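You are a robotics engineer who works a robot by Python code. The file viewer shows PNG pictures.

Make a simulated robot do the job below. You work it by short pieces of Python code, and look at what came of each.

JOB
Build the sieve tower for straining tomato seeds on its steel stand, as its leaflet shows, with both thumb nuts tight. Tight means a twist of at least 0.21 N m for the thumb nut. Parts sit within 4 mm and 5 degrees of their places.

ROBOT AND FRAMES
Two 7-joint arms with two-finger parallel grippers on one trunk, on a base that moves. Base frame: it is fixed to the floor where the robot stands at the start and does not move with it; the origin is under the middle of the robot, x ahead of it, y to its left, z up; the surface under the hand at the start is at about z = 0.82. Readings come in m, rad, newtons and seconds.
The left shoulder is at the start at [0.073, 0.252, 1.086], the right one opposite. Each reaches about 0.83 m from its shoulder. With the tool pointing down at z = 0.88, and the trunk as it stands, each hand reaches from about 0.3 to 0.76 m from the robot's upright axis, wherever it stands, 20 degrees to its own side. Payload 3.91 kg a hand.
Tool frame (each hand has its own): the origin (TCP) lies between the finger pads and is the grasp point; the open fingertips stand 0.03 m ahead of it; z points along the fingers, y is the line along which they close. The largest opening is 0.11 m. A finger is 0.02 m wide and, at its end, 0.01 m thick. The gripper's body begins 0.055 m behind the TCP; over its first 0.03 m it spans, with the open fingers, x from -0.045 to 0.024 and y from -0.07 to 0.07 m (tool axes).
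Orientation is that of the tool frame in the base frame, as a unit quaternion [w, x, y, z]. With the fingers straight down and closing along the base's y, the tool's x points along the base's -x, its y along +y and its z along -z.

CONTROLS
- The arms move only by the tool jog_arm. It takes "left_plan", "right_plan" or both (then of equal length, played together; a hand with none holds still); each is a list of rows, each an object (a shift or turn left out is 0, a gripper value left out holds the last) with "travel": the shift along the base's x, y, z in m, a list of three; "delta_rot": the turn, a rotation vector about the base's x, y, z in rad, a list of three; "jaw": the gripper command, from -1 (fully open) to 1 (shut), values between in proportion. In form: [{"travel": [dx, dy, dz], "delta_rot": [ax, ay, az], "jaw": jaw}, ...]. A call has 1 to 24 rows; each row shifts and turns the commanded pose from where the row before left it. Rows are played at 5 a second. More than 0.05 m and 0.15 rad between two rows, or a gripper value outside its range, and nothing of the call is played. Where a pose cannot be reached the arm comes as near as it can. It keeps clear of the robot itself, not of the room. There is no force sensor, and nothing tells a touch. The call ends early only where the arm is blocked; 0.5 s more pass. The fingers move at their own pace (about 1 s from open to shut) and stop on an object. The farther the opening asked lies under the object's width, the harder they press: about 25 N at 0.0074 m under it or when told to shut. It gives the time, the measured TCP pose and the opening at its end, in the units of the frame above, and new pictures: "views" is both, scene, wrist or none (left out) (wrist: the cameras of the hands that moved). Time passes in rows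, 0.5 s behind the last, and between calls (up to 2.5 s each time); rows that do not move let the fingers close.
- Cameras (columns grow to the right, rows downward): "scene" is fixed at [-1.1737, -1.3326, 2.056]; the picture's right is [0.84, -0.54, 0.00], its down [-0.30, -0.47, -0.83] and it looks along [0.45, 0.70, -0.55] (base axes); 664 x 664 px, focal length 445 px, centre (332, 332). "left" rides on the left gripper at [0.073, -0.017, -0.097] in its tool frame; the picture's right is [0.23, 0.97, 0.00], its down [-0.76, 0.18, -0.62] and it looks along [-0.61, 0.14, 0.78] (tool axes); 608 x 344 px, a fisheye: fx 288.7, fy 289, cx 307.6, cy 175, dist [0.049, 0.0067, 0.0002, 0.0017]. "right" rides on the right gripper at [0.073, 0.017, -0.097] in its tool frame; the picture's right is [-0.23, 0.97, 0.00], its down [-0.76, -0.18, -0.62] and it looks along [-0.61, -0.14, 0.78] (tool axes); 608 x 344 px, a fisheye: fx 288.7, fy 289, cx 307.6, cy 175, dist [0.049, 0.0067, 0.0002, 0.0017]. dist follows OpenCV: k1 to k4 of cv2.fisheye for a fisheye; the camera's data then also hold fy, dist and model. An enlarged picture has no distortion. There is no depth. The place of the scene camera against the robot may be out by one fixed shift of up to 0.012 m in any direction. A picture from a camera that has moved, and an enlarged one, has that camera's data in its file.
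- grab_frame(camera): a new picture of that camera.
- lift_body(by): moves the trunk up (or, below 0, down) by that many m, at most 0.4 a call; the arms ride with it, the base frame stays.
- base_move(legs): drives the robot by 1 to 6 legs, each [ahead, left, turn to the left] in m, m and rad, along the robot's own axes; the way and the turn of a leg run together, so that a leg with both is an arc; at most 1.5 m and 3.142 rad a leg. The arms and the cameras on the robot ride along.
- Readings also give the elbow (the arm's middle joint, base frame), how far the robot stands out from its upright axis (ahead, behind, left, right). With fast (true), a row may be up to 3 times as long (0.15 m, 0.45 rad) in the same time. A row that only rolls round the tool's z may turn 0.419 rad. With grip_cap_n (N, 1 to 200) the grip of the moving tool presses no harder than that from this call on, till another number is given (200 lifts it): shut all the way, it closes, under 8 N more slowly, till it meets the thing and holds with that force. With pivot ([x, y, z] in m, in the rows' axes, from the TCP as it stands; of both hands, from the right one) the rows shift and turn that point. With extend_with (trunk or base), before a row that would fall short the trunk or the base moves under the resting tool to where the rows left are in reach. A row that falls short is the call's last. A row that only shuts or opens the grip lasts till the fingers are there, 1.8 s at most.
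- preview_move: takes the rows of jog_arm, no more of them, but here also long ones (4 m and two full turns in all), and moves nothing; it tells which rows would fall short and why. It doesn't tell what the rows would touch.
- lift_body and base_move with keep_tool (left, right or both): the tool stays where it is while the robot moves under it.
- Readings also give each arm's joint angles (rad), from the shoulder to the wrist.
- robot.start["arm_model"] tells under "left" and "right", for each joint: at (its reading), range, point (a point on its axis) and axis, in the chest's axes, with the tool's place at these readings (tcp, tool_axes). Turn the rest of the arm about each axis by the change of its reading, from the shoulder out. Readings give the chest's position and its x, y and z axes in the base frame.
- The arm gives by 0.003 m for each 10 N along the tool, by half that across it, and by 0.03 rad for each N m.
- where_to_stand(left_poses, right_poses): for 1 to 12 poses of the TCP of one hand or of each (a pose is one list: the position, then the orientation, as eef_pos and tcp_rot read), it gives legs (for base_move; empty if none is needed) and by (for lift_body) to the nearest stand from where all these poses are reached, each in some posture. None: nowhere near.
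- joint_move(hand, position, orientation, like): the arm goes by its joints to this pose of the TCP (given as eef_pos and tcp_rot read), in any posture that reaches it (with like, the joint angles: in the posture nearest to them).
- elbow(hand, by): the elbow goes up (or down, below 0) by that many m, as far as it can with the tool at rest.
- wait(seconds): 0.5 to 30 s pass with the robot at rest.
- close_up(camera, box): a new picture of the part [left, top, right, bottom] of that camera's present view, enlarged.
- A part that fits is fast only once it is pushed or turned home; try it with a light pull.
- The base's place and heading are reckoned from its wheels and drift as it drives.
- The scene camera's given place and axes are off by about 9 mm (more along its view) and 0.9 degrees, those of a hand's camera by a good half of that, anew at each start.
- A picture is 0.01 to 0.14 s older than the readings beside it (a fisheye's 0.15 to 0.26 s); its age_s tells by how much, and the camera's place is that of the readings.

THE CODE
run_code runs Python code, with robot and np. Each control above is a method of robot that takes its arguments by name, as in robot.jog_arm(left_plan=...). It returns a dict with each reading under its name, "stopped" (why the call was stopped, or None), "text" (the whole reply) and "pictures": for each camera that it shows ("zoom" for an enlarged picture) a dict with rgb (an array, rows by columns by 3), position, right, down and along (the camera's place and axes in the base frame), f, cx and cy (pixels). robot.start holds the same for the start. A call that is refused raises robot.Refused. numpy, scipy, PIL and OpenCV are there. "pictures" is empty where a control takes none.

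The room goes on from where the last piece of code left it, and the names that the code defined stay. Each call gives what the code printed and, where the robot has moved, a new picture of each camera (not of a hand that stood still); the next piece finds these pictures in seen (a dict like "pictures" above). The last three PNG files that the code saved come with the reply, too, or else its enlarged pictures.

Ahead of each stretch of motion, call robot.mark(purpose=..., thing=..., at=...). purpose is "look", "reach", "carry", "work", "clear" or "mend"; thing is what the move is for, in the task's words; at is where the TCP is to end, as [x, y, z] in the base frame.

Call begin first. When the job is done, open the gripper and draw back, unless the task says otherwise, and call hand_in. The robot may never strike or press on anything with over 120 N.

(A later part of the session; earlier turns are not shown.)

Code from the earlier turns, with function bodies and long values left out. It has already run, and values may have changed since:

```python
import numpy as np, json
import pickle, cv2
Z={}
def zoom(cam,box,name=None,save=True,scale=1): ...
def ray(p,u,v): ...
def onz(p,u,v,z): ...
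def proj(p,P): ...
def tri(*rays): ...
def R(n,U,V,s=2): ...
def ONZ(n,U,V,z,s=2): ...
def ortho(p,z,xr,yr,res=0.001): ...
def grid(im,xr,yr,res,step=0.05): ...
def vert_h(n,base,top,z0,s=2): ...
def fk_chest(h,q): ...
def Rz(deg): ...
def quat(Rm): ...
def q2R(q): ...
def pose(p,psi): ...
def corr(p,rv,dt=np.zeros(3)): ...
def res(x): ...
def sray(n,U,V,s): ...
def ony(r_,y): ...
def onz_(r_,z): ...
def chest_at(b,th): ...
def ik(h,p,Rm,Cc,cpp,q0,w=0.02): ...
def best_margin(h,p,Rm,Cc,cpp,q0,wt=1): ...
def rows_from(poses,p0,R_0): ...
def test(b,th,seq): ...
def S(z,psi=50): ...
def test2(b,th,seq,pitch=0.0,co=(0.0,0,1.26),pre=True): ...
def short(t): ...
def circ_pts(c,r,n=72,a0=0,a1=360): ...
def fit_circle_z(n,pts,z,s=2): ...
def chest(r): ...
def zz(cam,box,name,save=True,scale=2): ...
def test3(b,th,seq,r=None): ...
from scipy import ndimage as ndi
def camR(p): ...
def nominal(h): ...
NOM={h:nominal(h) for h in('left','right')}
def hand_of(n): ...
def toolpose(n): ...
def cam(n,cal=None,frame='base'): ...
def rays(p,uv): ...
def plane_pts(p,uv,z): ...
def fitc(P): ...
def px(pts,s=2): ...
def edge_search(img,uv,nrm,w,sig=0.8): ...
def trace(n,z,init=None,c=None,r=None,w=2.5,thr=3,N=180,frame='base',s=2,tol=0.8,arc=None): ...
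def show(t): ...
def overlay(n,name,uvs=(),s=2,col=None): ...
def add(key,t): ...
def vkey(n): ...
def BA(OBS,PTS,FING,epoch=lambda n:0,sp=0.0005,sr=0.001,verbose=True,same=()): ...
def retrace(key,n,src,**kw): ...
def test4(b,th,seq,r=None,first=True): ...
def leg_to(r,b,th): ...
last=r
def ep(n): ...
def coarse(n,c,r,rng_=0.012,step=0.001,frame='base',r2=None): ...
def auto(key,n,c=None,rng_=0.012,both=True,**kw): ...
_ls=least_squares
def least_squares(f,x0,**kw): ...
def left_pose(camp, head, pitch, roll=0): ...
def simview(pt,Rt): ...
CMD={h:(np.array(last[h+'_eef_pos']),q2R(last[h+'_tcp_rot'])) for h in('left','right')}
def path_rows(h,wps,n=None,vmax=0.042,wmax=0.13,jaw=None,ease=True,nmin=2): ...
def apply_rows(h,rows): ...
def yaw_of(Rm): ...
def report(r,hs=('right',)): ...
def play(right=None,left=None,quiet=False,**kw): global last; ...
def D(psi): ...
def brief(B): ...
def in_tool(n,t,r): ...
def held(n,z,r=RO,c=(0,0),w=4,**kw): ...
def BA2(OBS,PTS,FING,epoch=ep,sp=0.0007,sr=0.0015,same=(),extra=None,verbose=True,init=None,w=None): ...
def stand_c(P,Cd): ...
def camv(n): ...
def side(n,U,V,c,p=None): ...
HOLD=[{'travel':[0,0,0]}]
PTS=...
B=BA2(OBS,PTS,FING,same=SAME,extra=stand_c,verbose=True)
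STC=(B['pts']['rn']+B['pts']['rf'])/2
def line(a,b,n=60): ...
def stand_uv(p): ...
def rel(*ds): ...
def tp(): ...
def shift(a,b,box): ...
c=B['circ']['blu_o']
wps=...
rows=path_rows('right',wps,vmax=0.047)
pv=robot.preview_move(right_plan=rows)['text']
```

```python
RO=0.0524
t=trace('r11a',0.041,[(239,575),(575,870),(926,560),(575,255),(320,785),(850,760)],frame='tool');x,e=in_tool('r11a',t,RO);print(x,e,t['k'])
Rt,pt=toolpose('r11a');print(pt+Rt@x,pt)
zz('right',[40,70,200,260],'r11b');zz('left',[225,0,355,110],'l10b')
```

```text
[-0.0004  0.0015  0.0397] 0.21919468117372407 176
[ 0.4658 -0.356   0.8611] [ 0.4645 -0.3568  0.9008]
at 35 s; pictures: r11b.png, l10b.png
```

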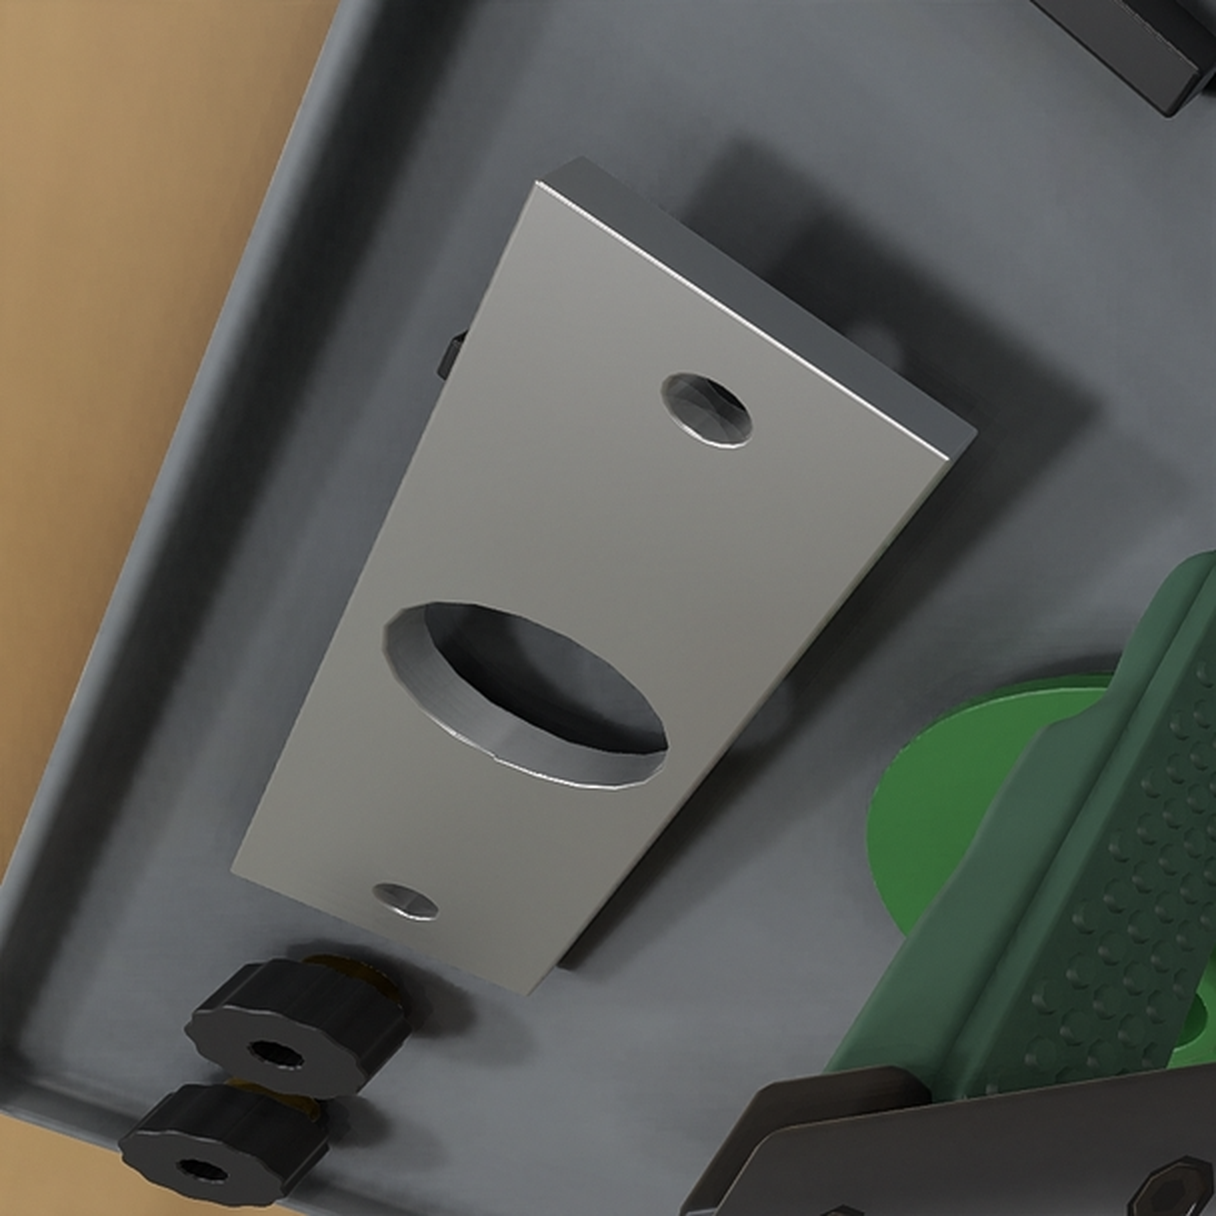

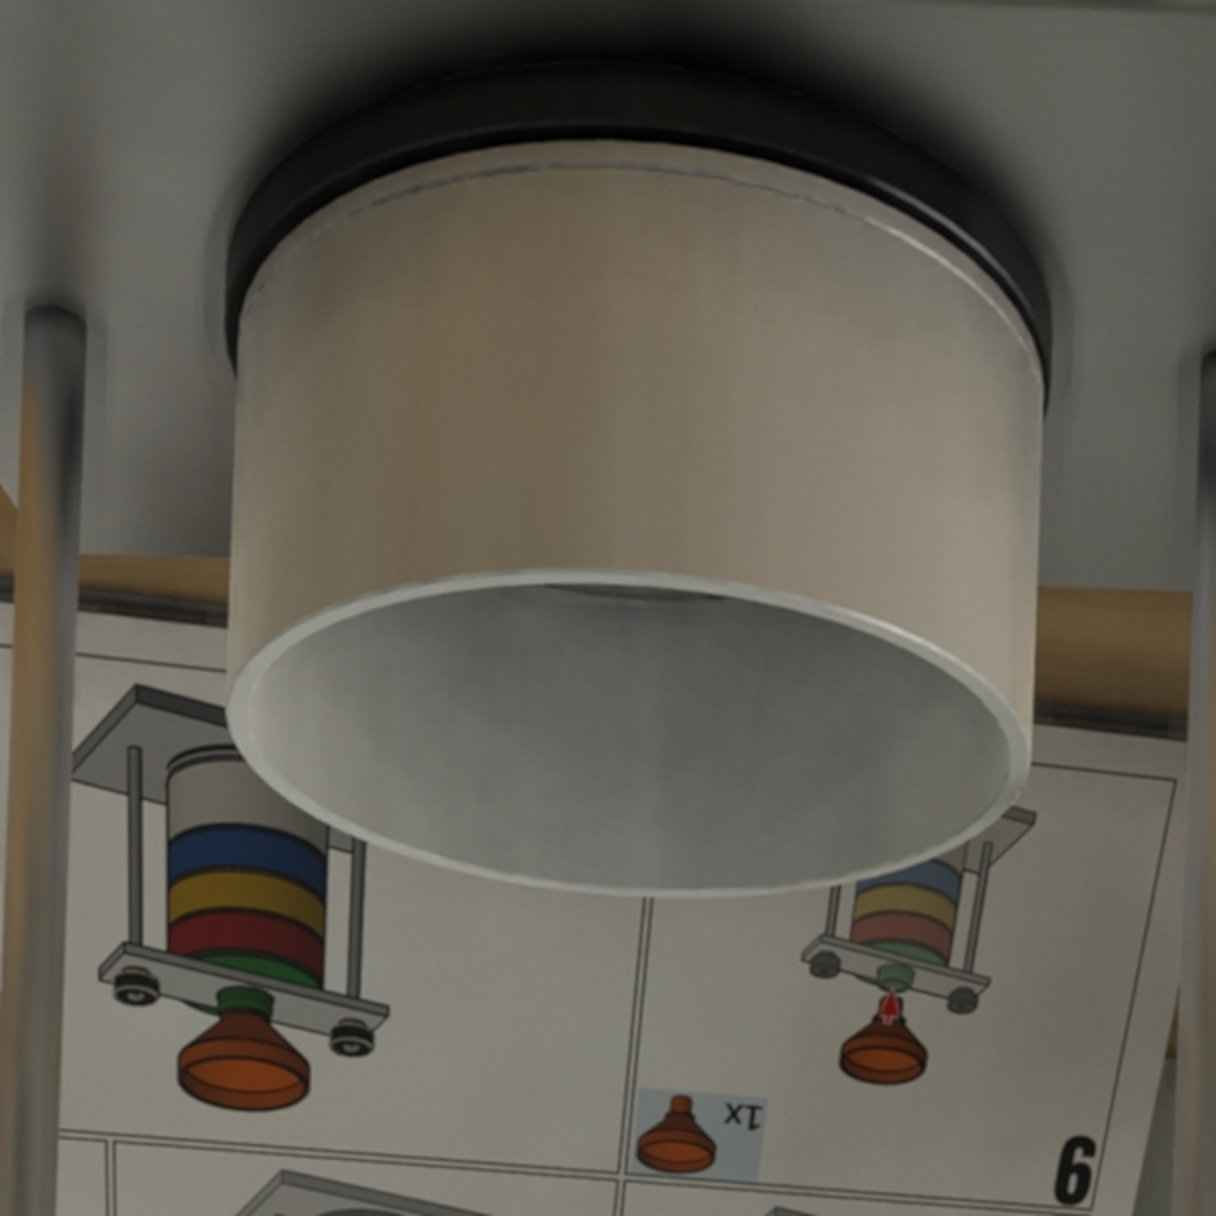

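```python
PTS+=[('c1','r11b',538,182),('c2','r11b',948,459),('c3','r11b',231,871),('c4','r11b',528,996),('h+','r11b',707,410),('h-','r11b',406,901),('n1','r11b',276,1053),('n2','r11b',203,1169)]
add('blu_o',trace('r11a',0.861,[(239,575),(575,870),(926,560),(575,255),(320,785),(850,760)]))
def sync():
    p,Rt=tp();CMD['right']=(p,CMD['right'][1]);return p
def grasp_down(x,ztool,n=4):
    p=sync();Rt=CMD['right'][1];off=Rt@np.array([x[0],x[1],0]);dz=x[2]-ztool
    rows=path_rows('right',[(p+off+[0,0,-0.006],Rt),(p+off+[0,0,-dz],Rt)],n=n)
    return play(right=rows+HOLD+[{'jaw':1.0}])
def rim_in_hand(n,z,r=RO,rng_=0.003):
    p=cam(n,frame='tool');img=p['rgb'].astype(float)
    g=np.minimum(np.sqrt(sum(ndi.gaussian_gradient_magnitude(img[...,k],1.0)**2 for k in range(3))),8)
    best=(-1,)
    for dz in np.arange(-0.003,0.0031,0.0005):
        base=np.r_[circ_pts([0,0,z+dz],r,90),circ_pts([0,0,z+dz],r-0.003,90)]
        for dx in np.arange(-rng_,rng_+1e-9,0.0004):
            for dy in np.arange(-rng_,rng_+1e-9,0.0004):
                uv=proj(p,base+[dx,dy,0]);s=ndi.map_coordinates(g,[uv[:,1],uv[:,0]],order=1).sum()
                if s>best[0]: best=(s,dx,dy,dz)
    t=trace(n,z+best[3],c=np.array(best[1:3]),r=r,w=2.5,frame='tool');x,e=in_tool(n,t,r);print('rim in tool',x,'rms %.2f'%e,t['k']);return x,t
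robot.mark(purpose='reach',thing='blue (fine) sieve',at=[0.4658,-0.356,0.874])
r=grasp_down(x,0.013)
zz('right',[155,0,475,320],'r12a',save=False);xh,t=rim_in_hand('r12a',0.013)
assert 0.102<r['right_grip_width']<0.1055 and np.hypot(*xh[:2])<0.003
sync()
robot.mark(purpose='carry',thing='blue (fine) sieve',at=[0.608,0.237,0.93])
p=CMD['right'][0]
wps=[(p+[0.002,0.002,0.035],D(-49)),([0.55,-0.22,0.95],D(-20)),([0.59,-0.05,0.99],D(15)),([0.595,0.08,1.072],D(36)),([0.604,0.19,1.078],D(47)),([0.6085,0.238,1.04],D(50)),([0.6085,0.238,0.946],D(50))]
rows=path_rows('right',wps,vmax=0.047);print(len(rows),max(np.linalg.norm(w['travel']) for w in rows))
pv=robot.preview_move(right_plan=rows)['text'];print(pv)
print((np.cumsum([w['travel'] for w in rows],0)+p)[-12:])
```

```text
r11a [ 0.4658 -0.3561  0.861 ] 0.05241 rms 0.23 175
right t 37.7 pos [ 0.4674 -0.3538  0.8735] yaw -49.9 d(mm) [ 1.5  2.4 -0.6] drot(mrad) [3. 1. 2.] w 0.104 
   q [1.026, 2.007, -1.937, 2.169, 1.145, -0.609, 1.789] elbow [0.3435, -0.4719, 1.3213] chest z 1.261 stopped None
["right joints allow a turn about the tool's z of: [1.745, -6.283]"]
rim in tool [-0.0003  0.0001  0.0122] rms 0.22 170
21 0.044746151144078095
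every row is in reach
[[ 0.5886 -0.066   0.9848]
 [ 0.5912 -0.0281  1.0015]
 [ 0.5924  0.0068  1.0294]
 [ 0.5935  0.0421  1.0569]
 [ 0.5952  0.0835  1.0724]
 [ 0.5984  0.128   1.0759]
 [ 0.6024  0.1725  1.0778]
 [ 0.6063  0.2151  1.0687]
 [ 0.6085  0.238   1.0333]
 [ 0.6085  0.238   0.9885]
 [ 0.6085  0.238   0.9594]
 [ 0.6085  0.238   0.946 ]]
at 38 s; pictures: scene, right, 198_zoom.png
```

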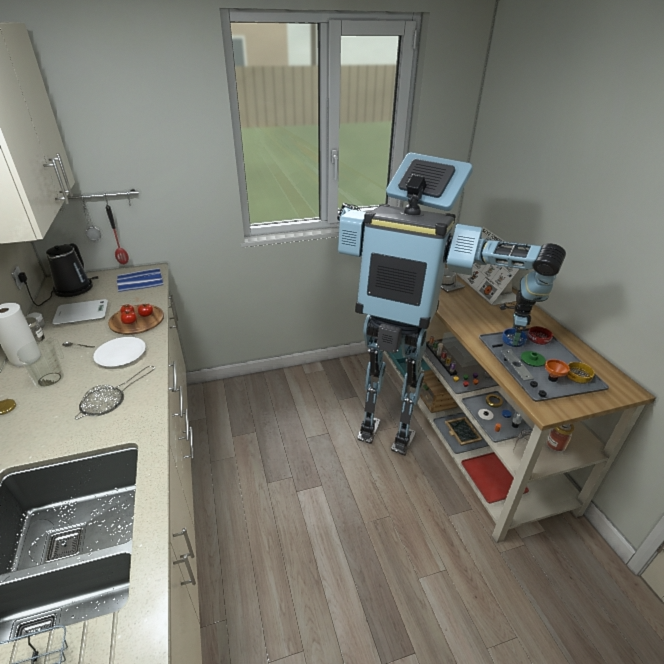

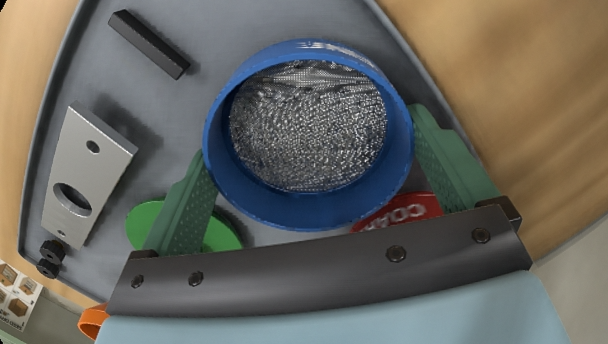

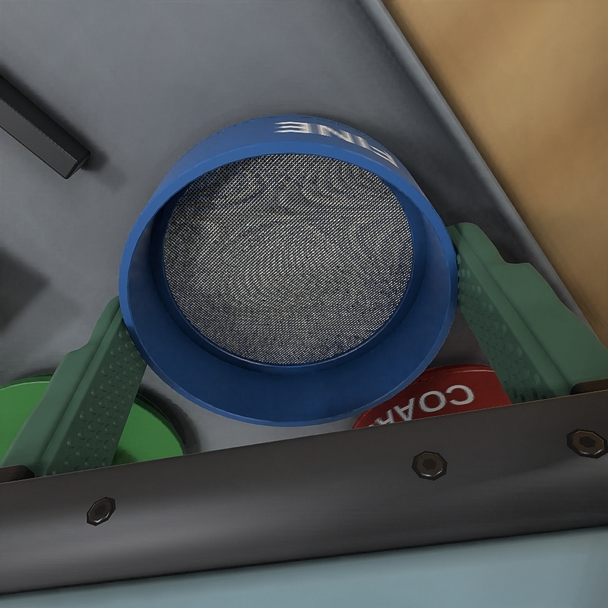

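```python
r=play(right=rows+HOLD);print(tp()[0],tp()[0]-CMD['right'][0])
zz('right',[155,0,475,320],'r13a',save=False);zz('right',[170,0,450,30],'r13b');zz('left',[200,0,380,150],'l11a');zz('left',[228,30,352,130],'l11b')
```

```text
right t 42.3 pos [0.607  0.2381 0.9477] yaw 49.8 d(mm) [-1.5  0.1  1.7] drot(mrad) [-4.  0. -4.] w 0.104 
   q [1.363, 0.377, -1.384, 1.304, 1.25, -1.543, 0.625] elbow [0.556, -0.0632, 1.1548] chest z 1.2609 stopped None
["right joints allow a turn about the tool's z of: [2.443, -3.665]"]
[0.6071 0.2365 0.9468] [-0.0014 -0.0015  0.0008]
at 42 s; pictures: scene, right, r13b.png, l11a.png, l11b.png
```

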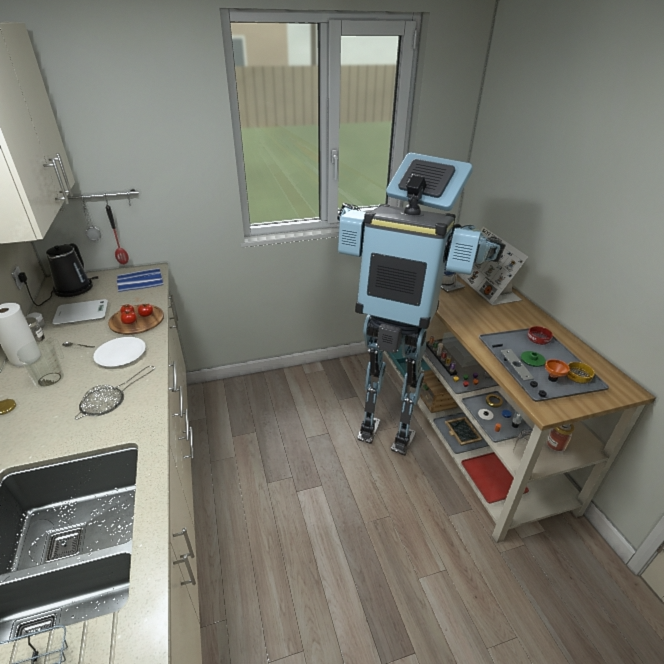

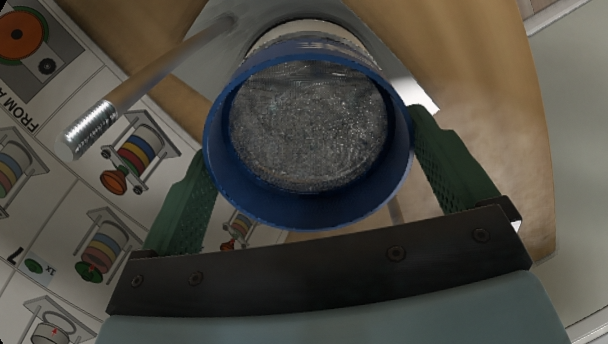

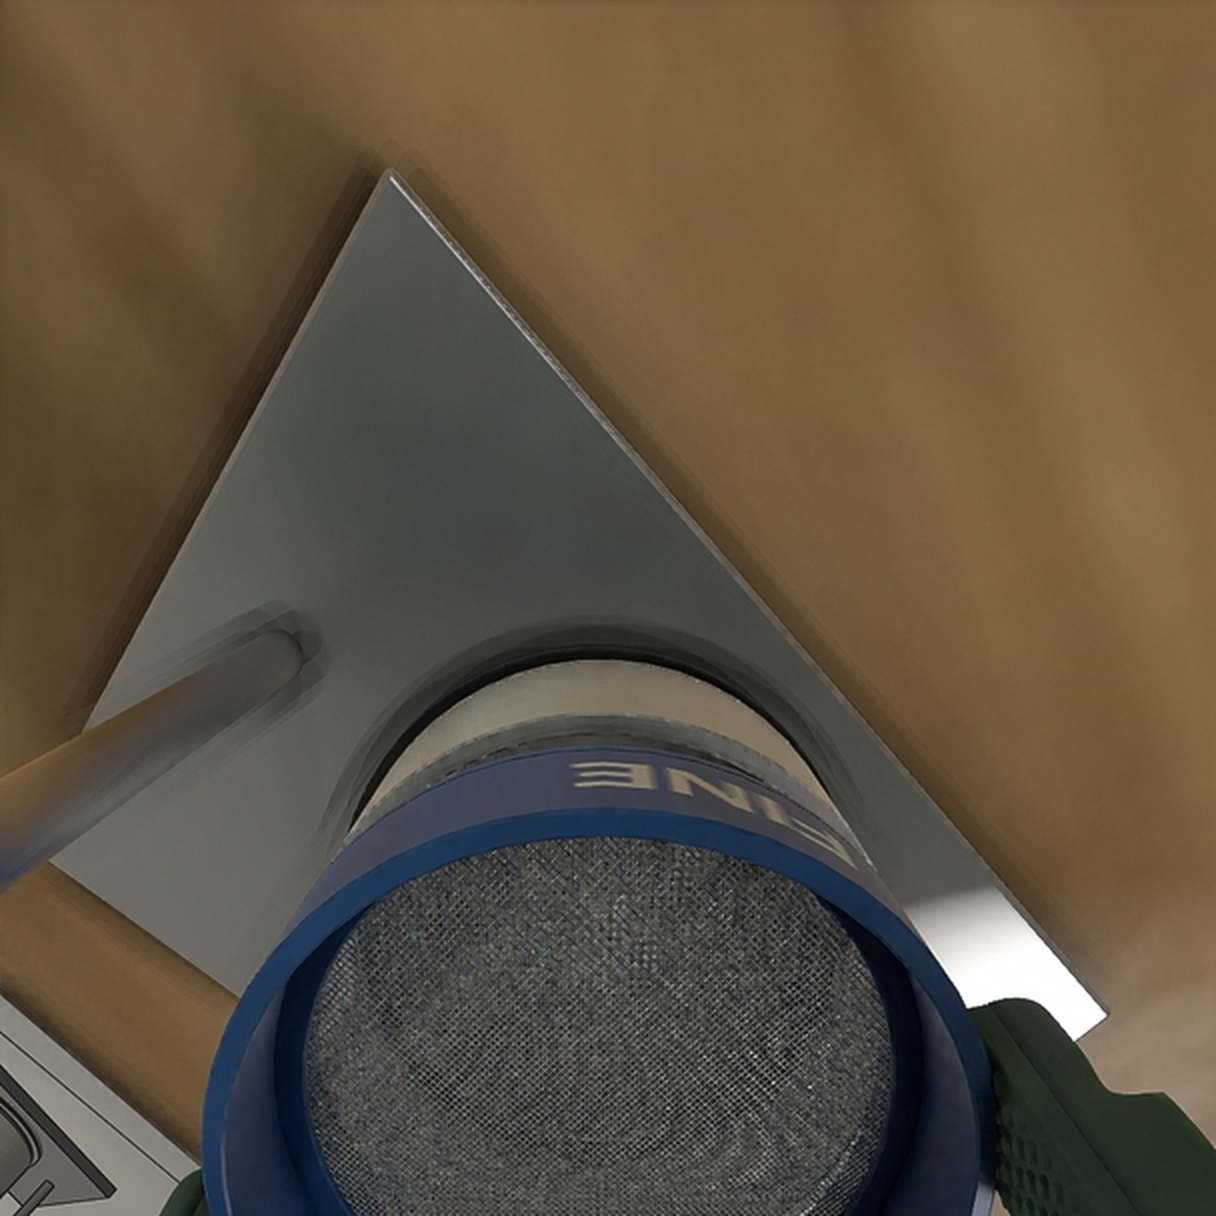

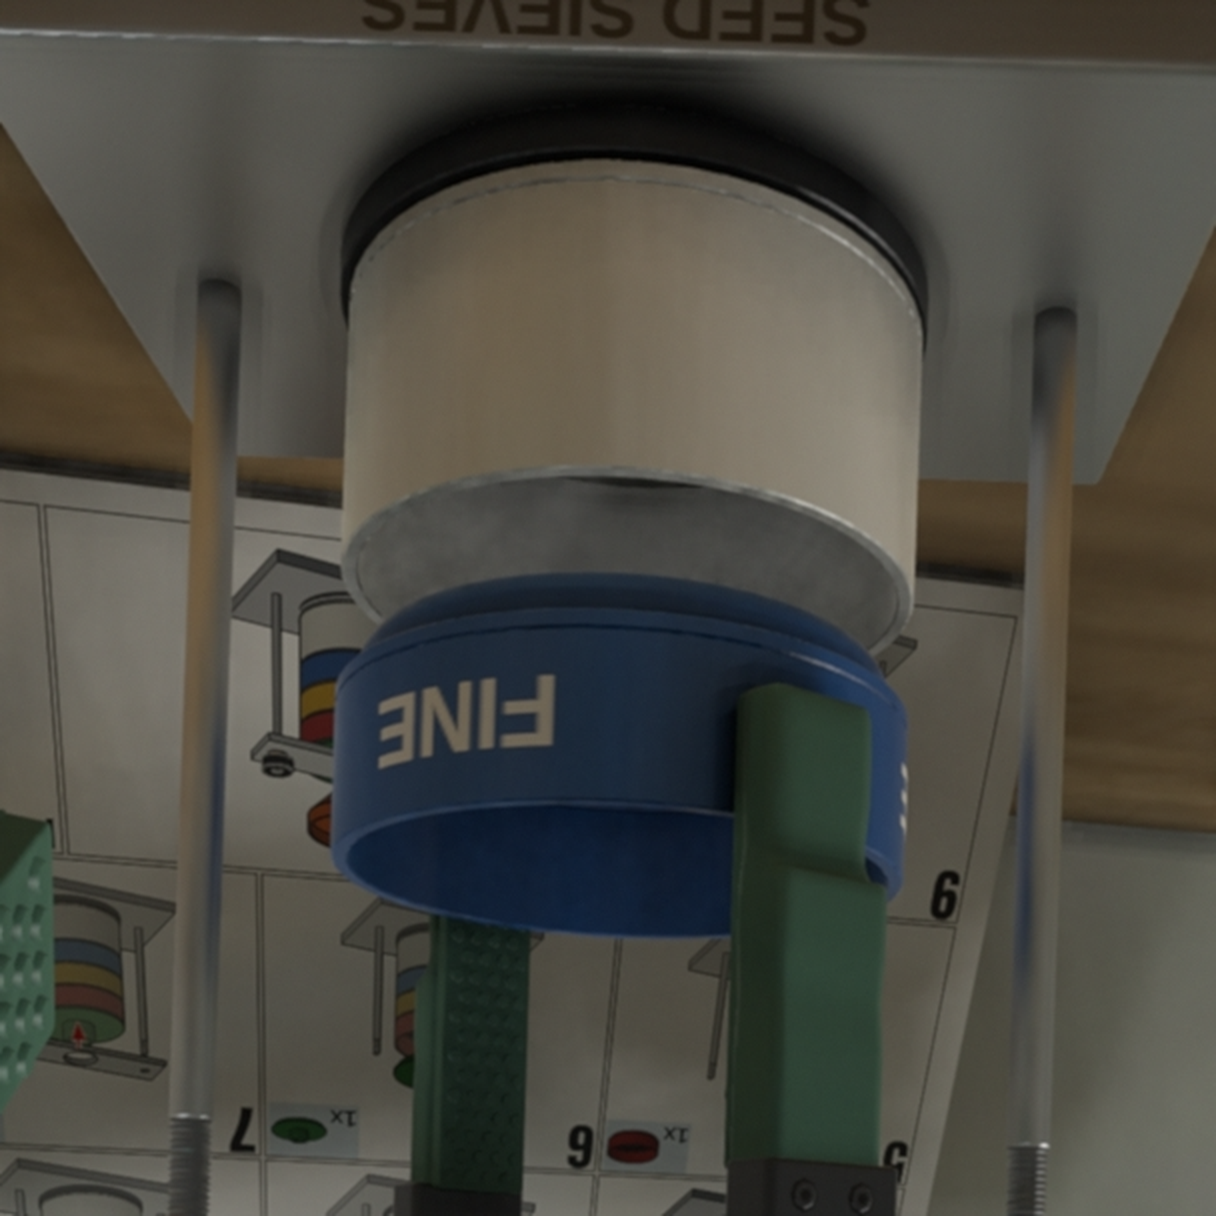

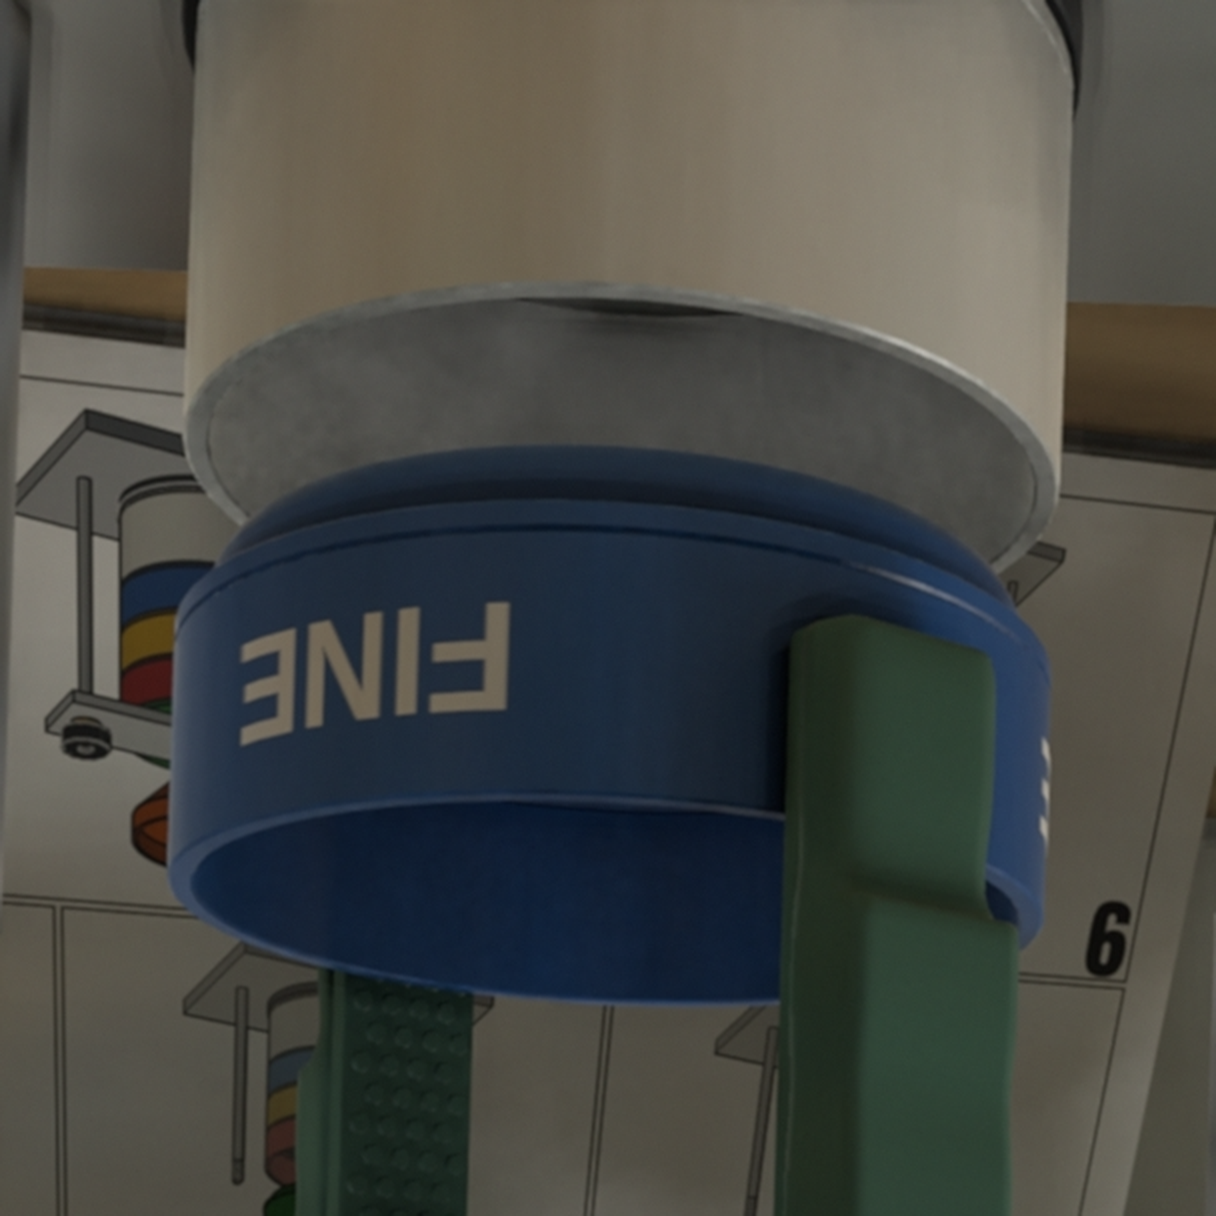

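```python
def fixed_r(n,uv,z,r,frame='tool'):
    p=cam(n,frame=frame);Q,d=plane_pts(p,uv,z)
    s=_ls(lambda x:(np.linalg.norm(Q[:,:2]-x,axis=1)-r)/d*p['f'],[0,0] if frame=='tool' else Q[:,:2].mean(0),x_scale=1e-3,loss='soft_l1');return s.x,np.sqrt((s.fun**2).mean())
zz('right',[235,0,385,75],'r13c',save=False)
def below_rim(n,z,c=(0,0),arc=(-35,60)):
    t=trace(n,z,c=np.array(c,float),r=RO,w=4,frame='tool',arc=arc,thr=1.5);print('lower rim',fixed_r(n,t['uv'],z,RO),t['k']);return t
xh,t=rim_in_hand('r13a',0.0122)
p=cam('r13c',frame='tool')
overlay('r13c','ov1',[proj(p,circ_pts([0,0,0.0588],RO,180)),proj(p,circ_pts([0,0,0.0588],RO-0.003,180)),proj(p,circ_pts([xh[0],xh[1],xh[2]+0.028],RO,180))])
PTS+=[('A','r13b',390,174),('B','r13b',1108,1014),('bn','r13b',273,656)]
for UV in[(184,440),(1061,490),(174,650),(1050,690),(168,870),(1044,910)]: print(side('l11b',*UV,STC))
```

```text
rim in tool [-0.0004  0.0002  0.0123] rms 0.23 166
[-0.0513  0.8865]
[0.0551 0.8857]
[-0.0517  0.9117]
[0.0545 0.9104]
[-0.0516  0.9381]
[0.0546 0.9375]
at 42 s; pictures: ov1.png
```

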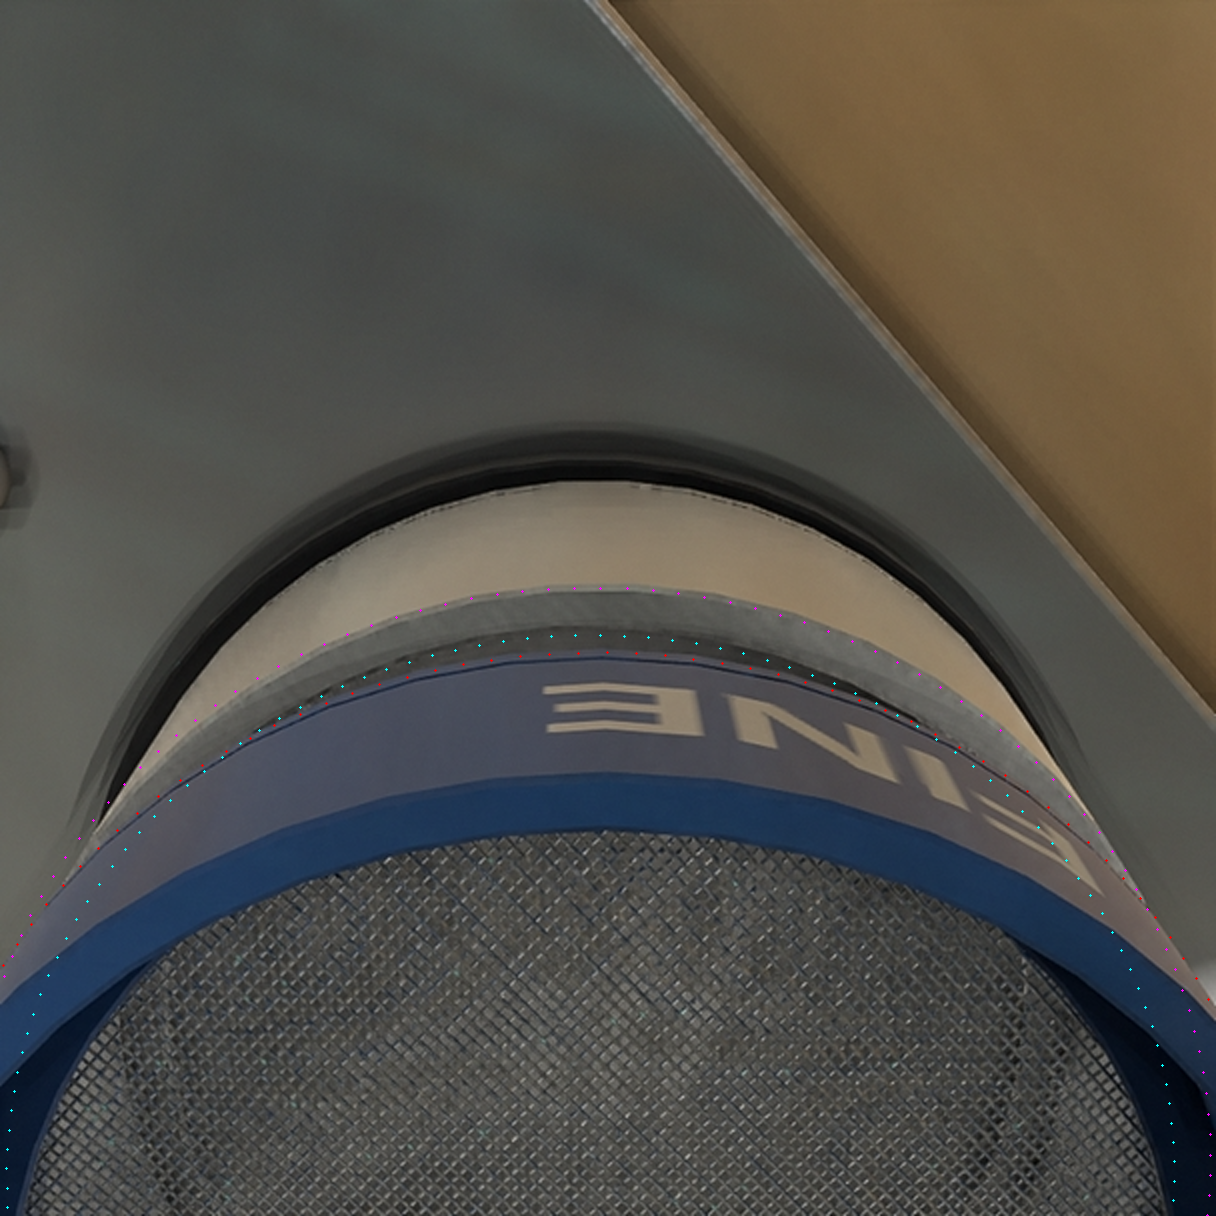

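```python
p0=sync()
robot.mark(purpose='work',thing='blue (fine) sieve: seat and press home',at=[0.607,0.237,0.9285])
r=play(right=rel([0,0.0004,-0.005],[0,0,-0.006],[0,0,-0.005],[0,0,-0.005],[0,0,-0.004])+HOLD)
print(tp()[0],tp()[0]-p0)
zz('left',[228,30,352,130],'l12b');zz('right',[155,0,475,320],'r14a',save=False);xh,t=rim_in_hand('r14a',0.0122)
```

```text
right t 43.7 pos [0.6081 0.2388 0.9322] yaw 49.8 d(mm) [ 1.   1.9 10.4] drot(mrad) [ 1. -2. -4.] w 0.104 
   q [1.339, 0.358, -1.389, 1.26, 1.23, -1.517, 0.602] elbow [0.5496, -0.0643, 1.1478] chest z 1.2601 stopped None
["right joints allow a turn about the tool's z of: [2.443, -3.491]"]
[0.608  0.237  0.9317] [ 0.0008  0.0005 -0.0151]
rim in tool [-0.0004  0.0001  0.0123] rms 0.22 168
at 44 s; pictures: scene, right, l12b.png
```

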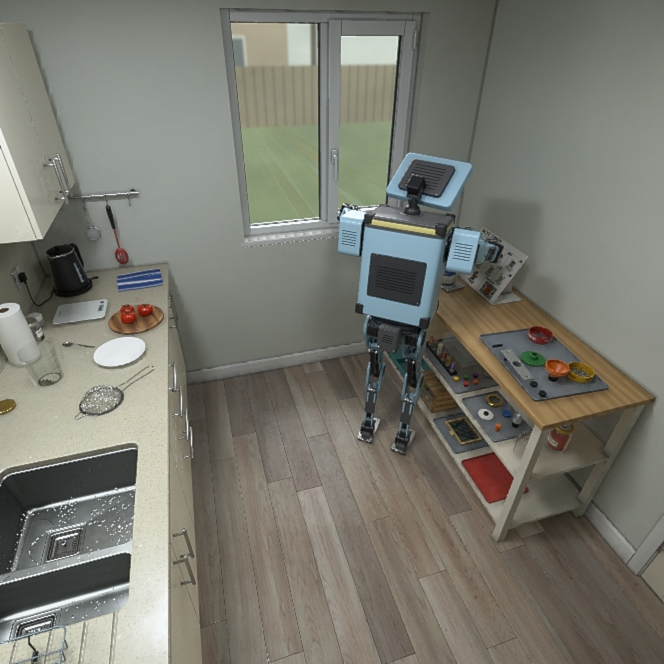

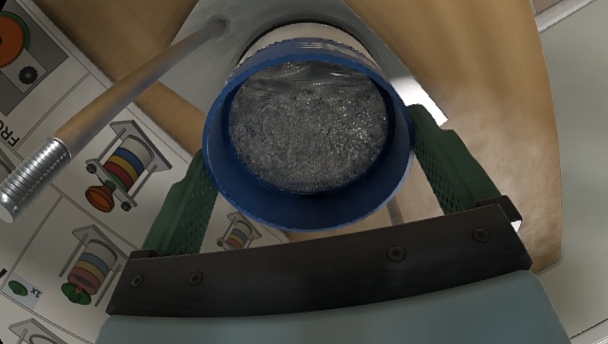

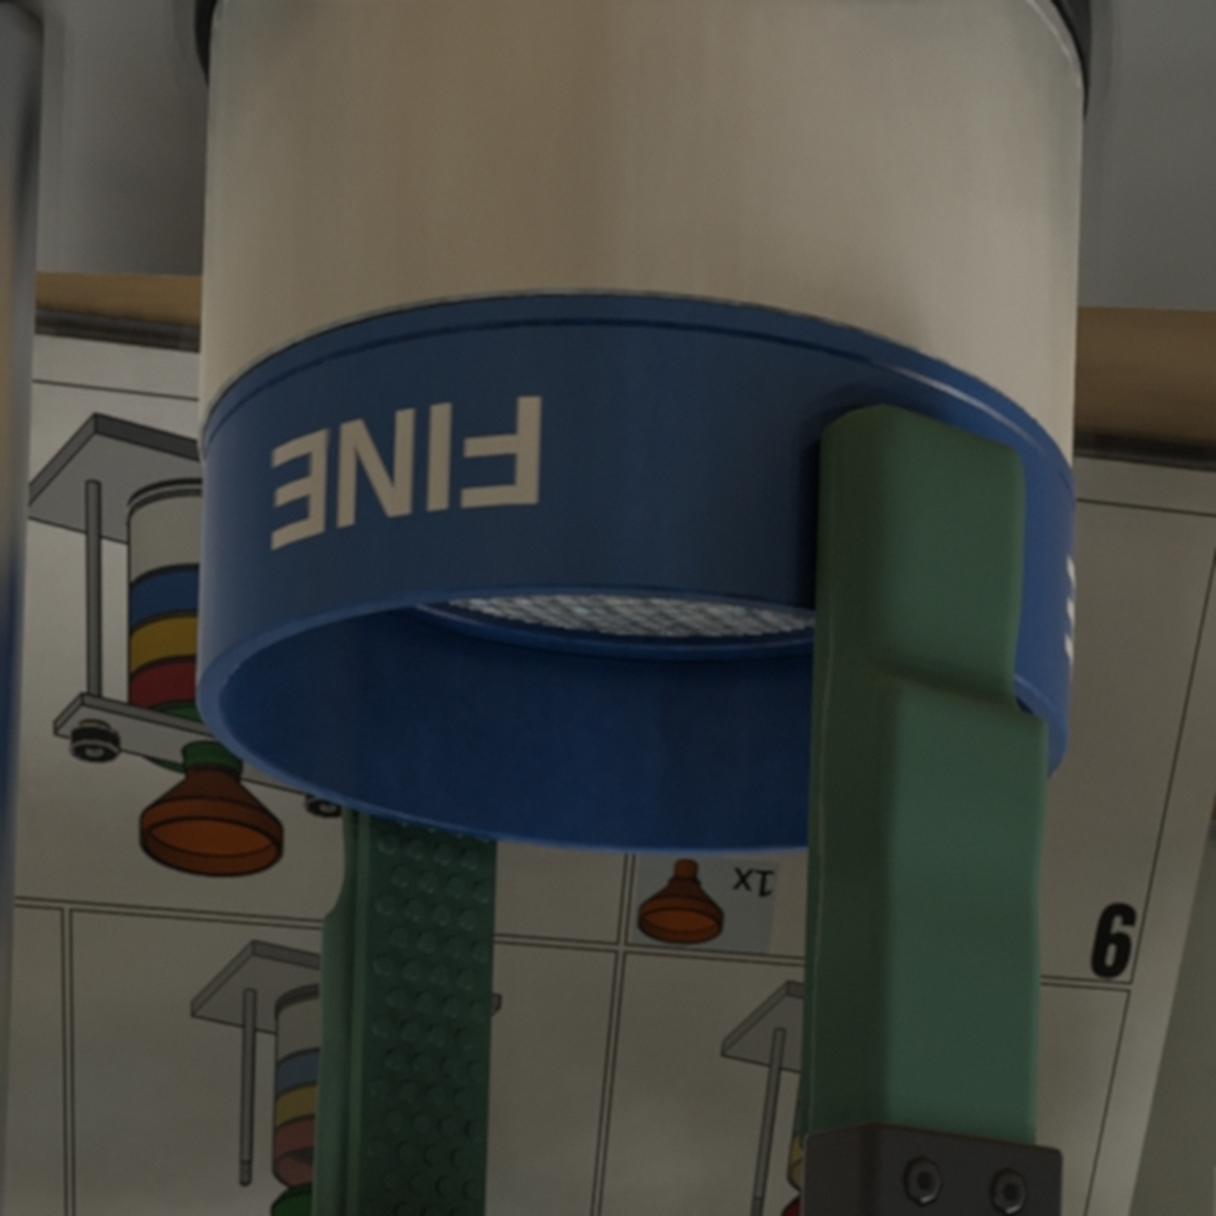

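```python
def leave(unload=0.008,thing=''):
    p=CMD['right'][0]
    robot.mark(purpose='clear',thing=thing,at=[float(p[0]),float(p[1]),float(p[2]+unload+0.036)])
    return play(right=rel([0,0,unload])+[{'jaw':-1.0}]+rel([0,0,0.012],[0,0,0.024]),quiet=True)
def try_paths(cands,vmax=0.047,tail=()):
    for wps in cands:
        rows=path_rows('right',wps,vmax=vmax)
        if len(rows)>24: print('long',len(rows));continue
        pv=robot.preview_move(right_plan=rows+list(tail))['text'] if len(rows)+len(tail)<=24 else robot.preview_move(right_plan=rows)['text'];print(len(rows),short(pv))
        if pv.startswith('every'): return rows
r=leave(0.009,'blue (fine) sieve')
c=B['circ']['yel_o'];print(c)
robot.mark(purpose='reach',thing='yellow (medium) sieve',at=[c[0],c[1],0.874])
rows=try_paths([[([0.606,0.235,1.035],D(50)),([0.597,0.15,1.06],D(42)),([0.595,-0.03,1.0],D(18)),([0.59,-0.25,0.955],D(-12)),([0.55,-0.52,0.94],D(-40)),([c[0]+0.002,c[1]+0.006,0.915],D(-50)),([c[0],c[1],0.9],D(-50))]],vmax=0.049)
print(max(np.linalg.norm(w['travel']) for w in rows))
```

```text
[ 0.4918 -0.6709  0.8602  0.0524]
23 every row is in reach
0.04780313871431626
at 45 s; pictures: scene, right
```

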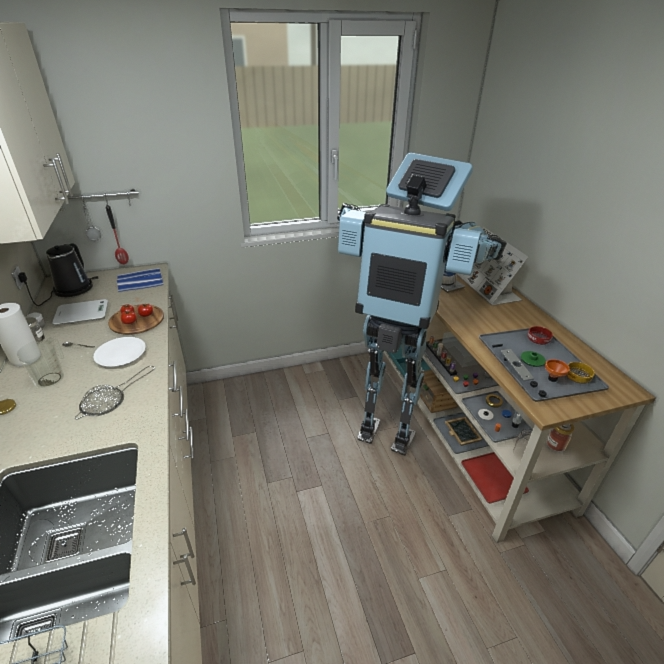

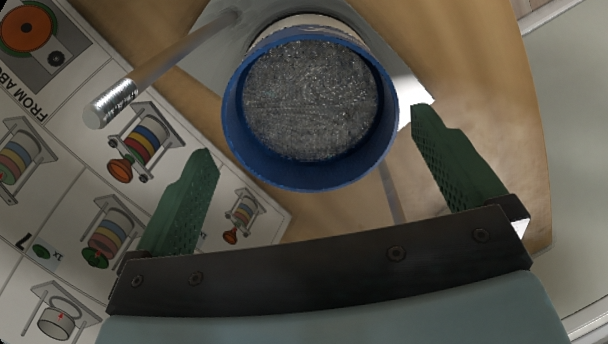

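```python
report(last)
r=play(right=rows+HOLD);print(tp()[0]-CMD['right'][0])
zz('right',[175,0,455,280],'r15a')
x,t=rim_in_hand('r15a',tp()[0][2]-0.8605+0.001,rng_=0.005);Rt,pt=toolpose('r15a');print(pt+Rt@x,pt)
overlay('r15a','r15a',[t['uv']])
```

```text
right t 45.1 pos [0.609  0.2386 0.9668] yaw 49.8 d(mm) [ 1.9  1.7 -0. ] drot(mrad) [ 1. -2. -4.] w 0.1098 
   q [1.4, 0.384, -1.382, 1.321, 1.276, -1.569, 0.632] elbow [0.5586, -0.0646, 1.1664] chest z 1.2603 stopped None
["right joints allow a turn about the tool's z of: [2.443, -3.665]"]
right t 50.1 pos [ 0.491  -0.6672  0.8975] yaw -49.8 d(mm) [-0.8  3.7 -2.5] drot(mrad) [3. 1. 4.] w 0.1098 
   q [1.546, 2.046, -2.297, 1.005, 2.204, -0.925, 0.171] elbow [0.3092, -0.484, 1.2595] chest z 1.2601 stopped None
["right joints allow a turn about the tool's z of: [2.967, -3.142]"]
[-0.0013  0.0038 -0.0032]
rim in tool [-0.0024 -0.0016  0.0365] rms 0.25 176
[ 0.4907 -0.67    0.8603] [ 0.4905 -0.6671  0.8968]
at 50 s; pictures: scene, right, r15a.png
```

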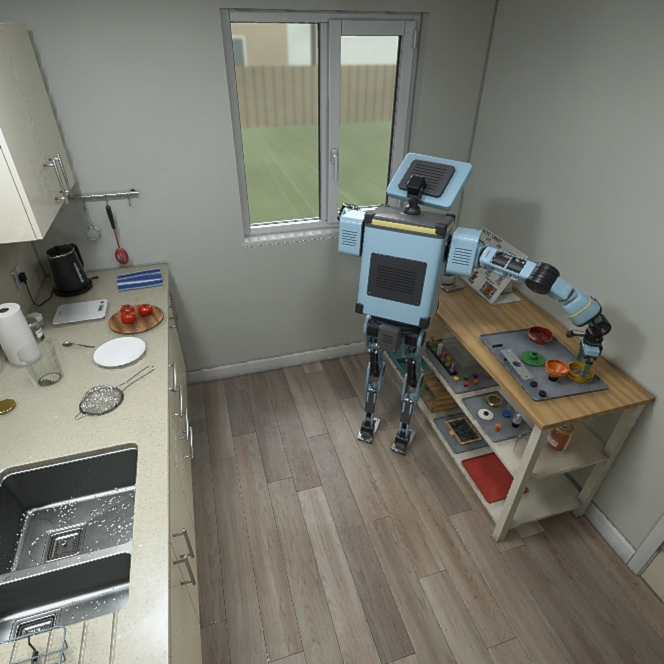

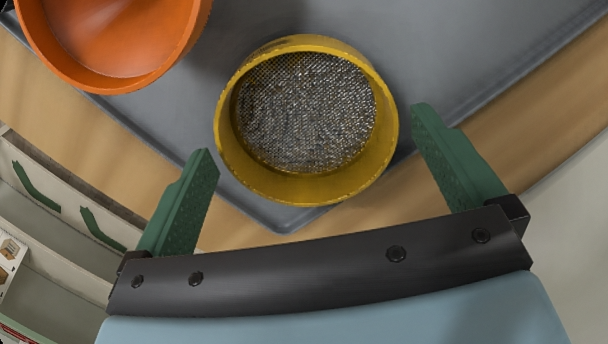

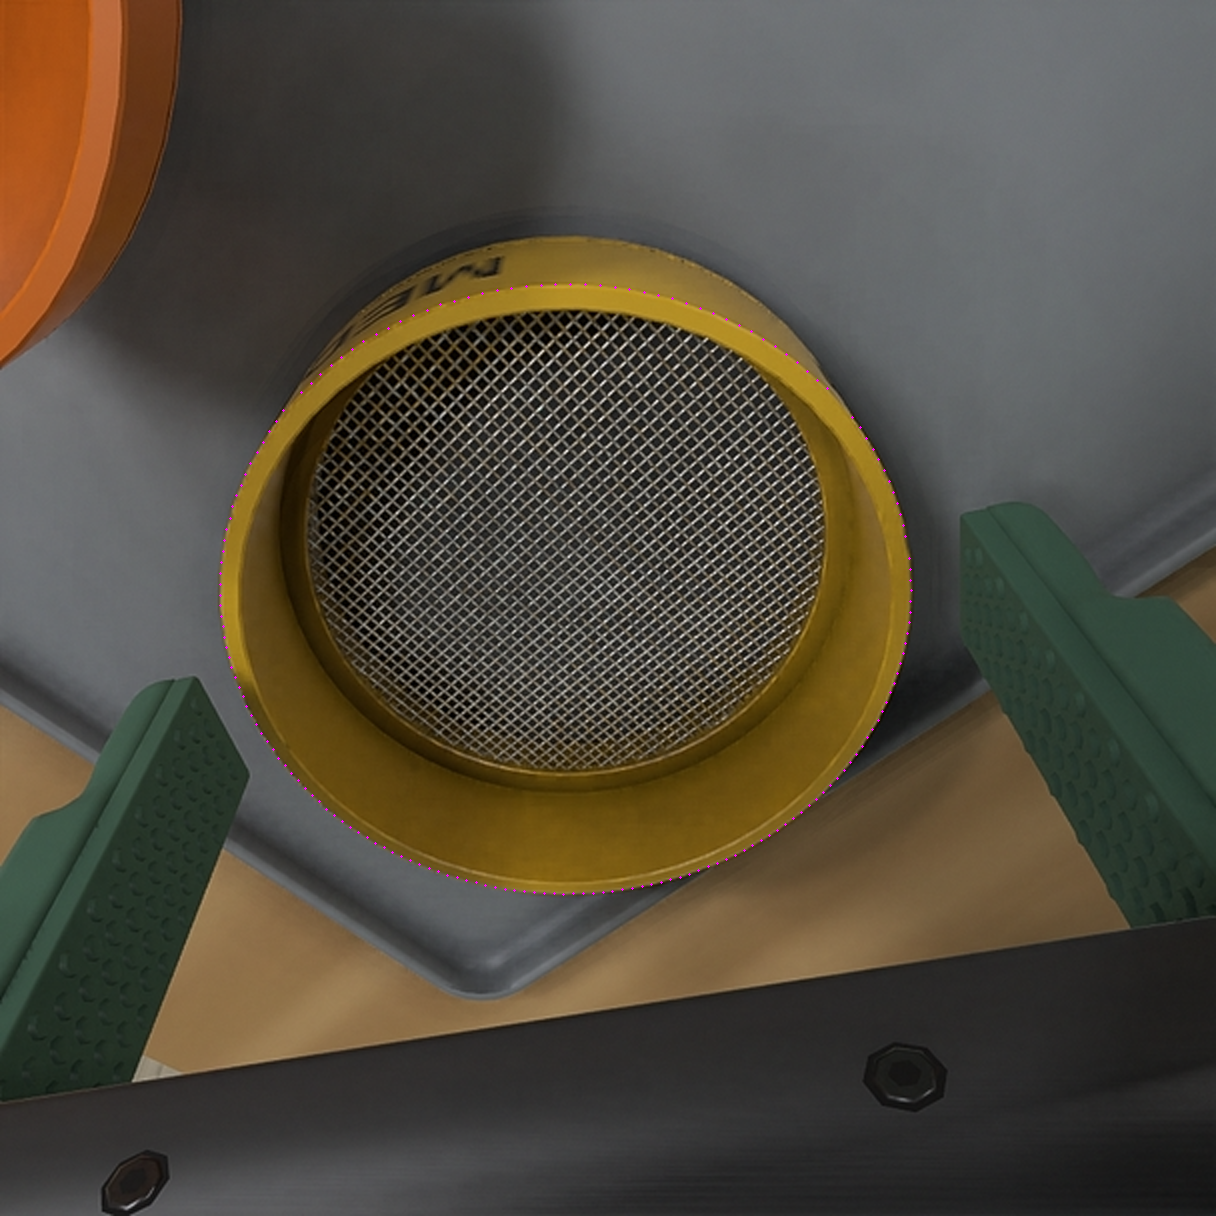

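```python
add('yel_o',trace('r15a',0.8603,c=(pt+Rt@x)[:2],r=RO))
def grasp_down(x,ztool,n=4):
    p=sync();Rt=CMD['right'][1];off=Rt@np.array([x[0],x[1],0]);dz=x[2]-ztool
    rows=rel(off*0.85+[0,0,-0.001],off*0.15+[0,0,-0.003],[0,0,-(dz-0.004)*0.4],[0,0,-(dz-0.004)*0.4],[0,0,-(dz-0.004)*0.2])
    return play(right=rows+[{'jaw':1.0}])
robot.mark(purpose='reach',thing='yellow (medium) sieve',at=[0.4907,-0.67,0.8735])
r=grasp_down(x,0.013)
zz('right',[155,0,475,320],'r16a',save=False);xh,t=rim_in_hand('r16a',0.013)
assert 0.102<r['right_grip_width']<0.1055 and np.hypot(*xh[:2])<0.003
p=sync()
# tracking offset at the stand is about (-0.5,-4.5,+3) mm against this pose
T=np.array([0.6085,0.2415,0.9775])
rows=try_paths([[(p+[0.001,0.003,0.035],D(-50)),([0.55,-0.53,0.945],D(-38)),([0.59,-0.25,0.955],D(-10)),([0.593,-0.06,0.99],D(15)),([0.596,0.08,1.07],D(36)),([0.604,0.19,1.076],D(47)),([T[0],T[1],1.04],D(50)),(T,D(50))]],vmax=0.0499)
```

```text
r15a [ 0.4906 -0.6699  0.8603] 0.05234 rms 0.19 176
right t 52.4 pos [ 0.492  -0.6709  0.8743] yaw -50.2 d(mm) [ 1.2 -0.9  1. ] drot(mrad) [ 1.  2. -3.] w 0.1036 
   q [1.688, 2.005, -2.445, 0.908, 2.227, -0.922, 0.136] elbow [0.3207, -0.4828, 1.237] chest z 1.2601 stopped None
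["right joints allow a turn about the tool's z of: [3.142, -3.142]"]
rim in tool [0.0023 0.0002 0.0132] rms 0.26 164
24 every row is in reach
at 52 s; pictures: scene, right, 228_zoom.png
```

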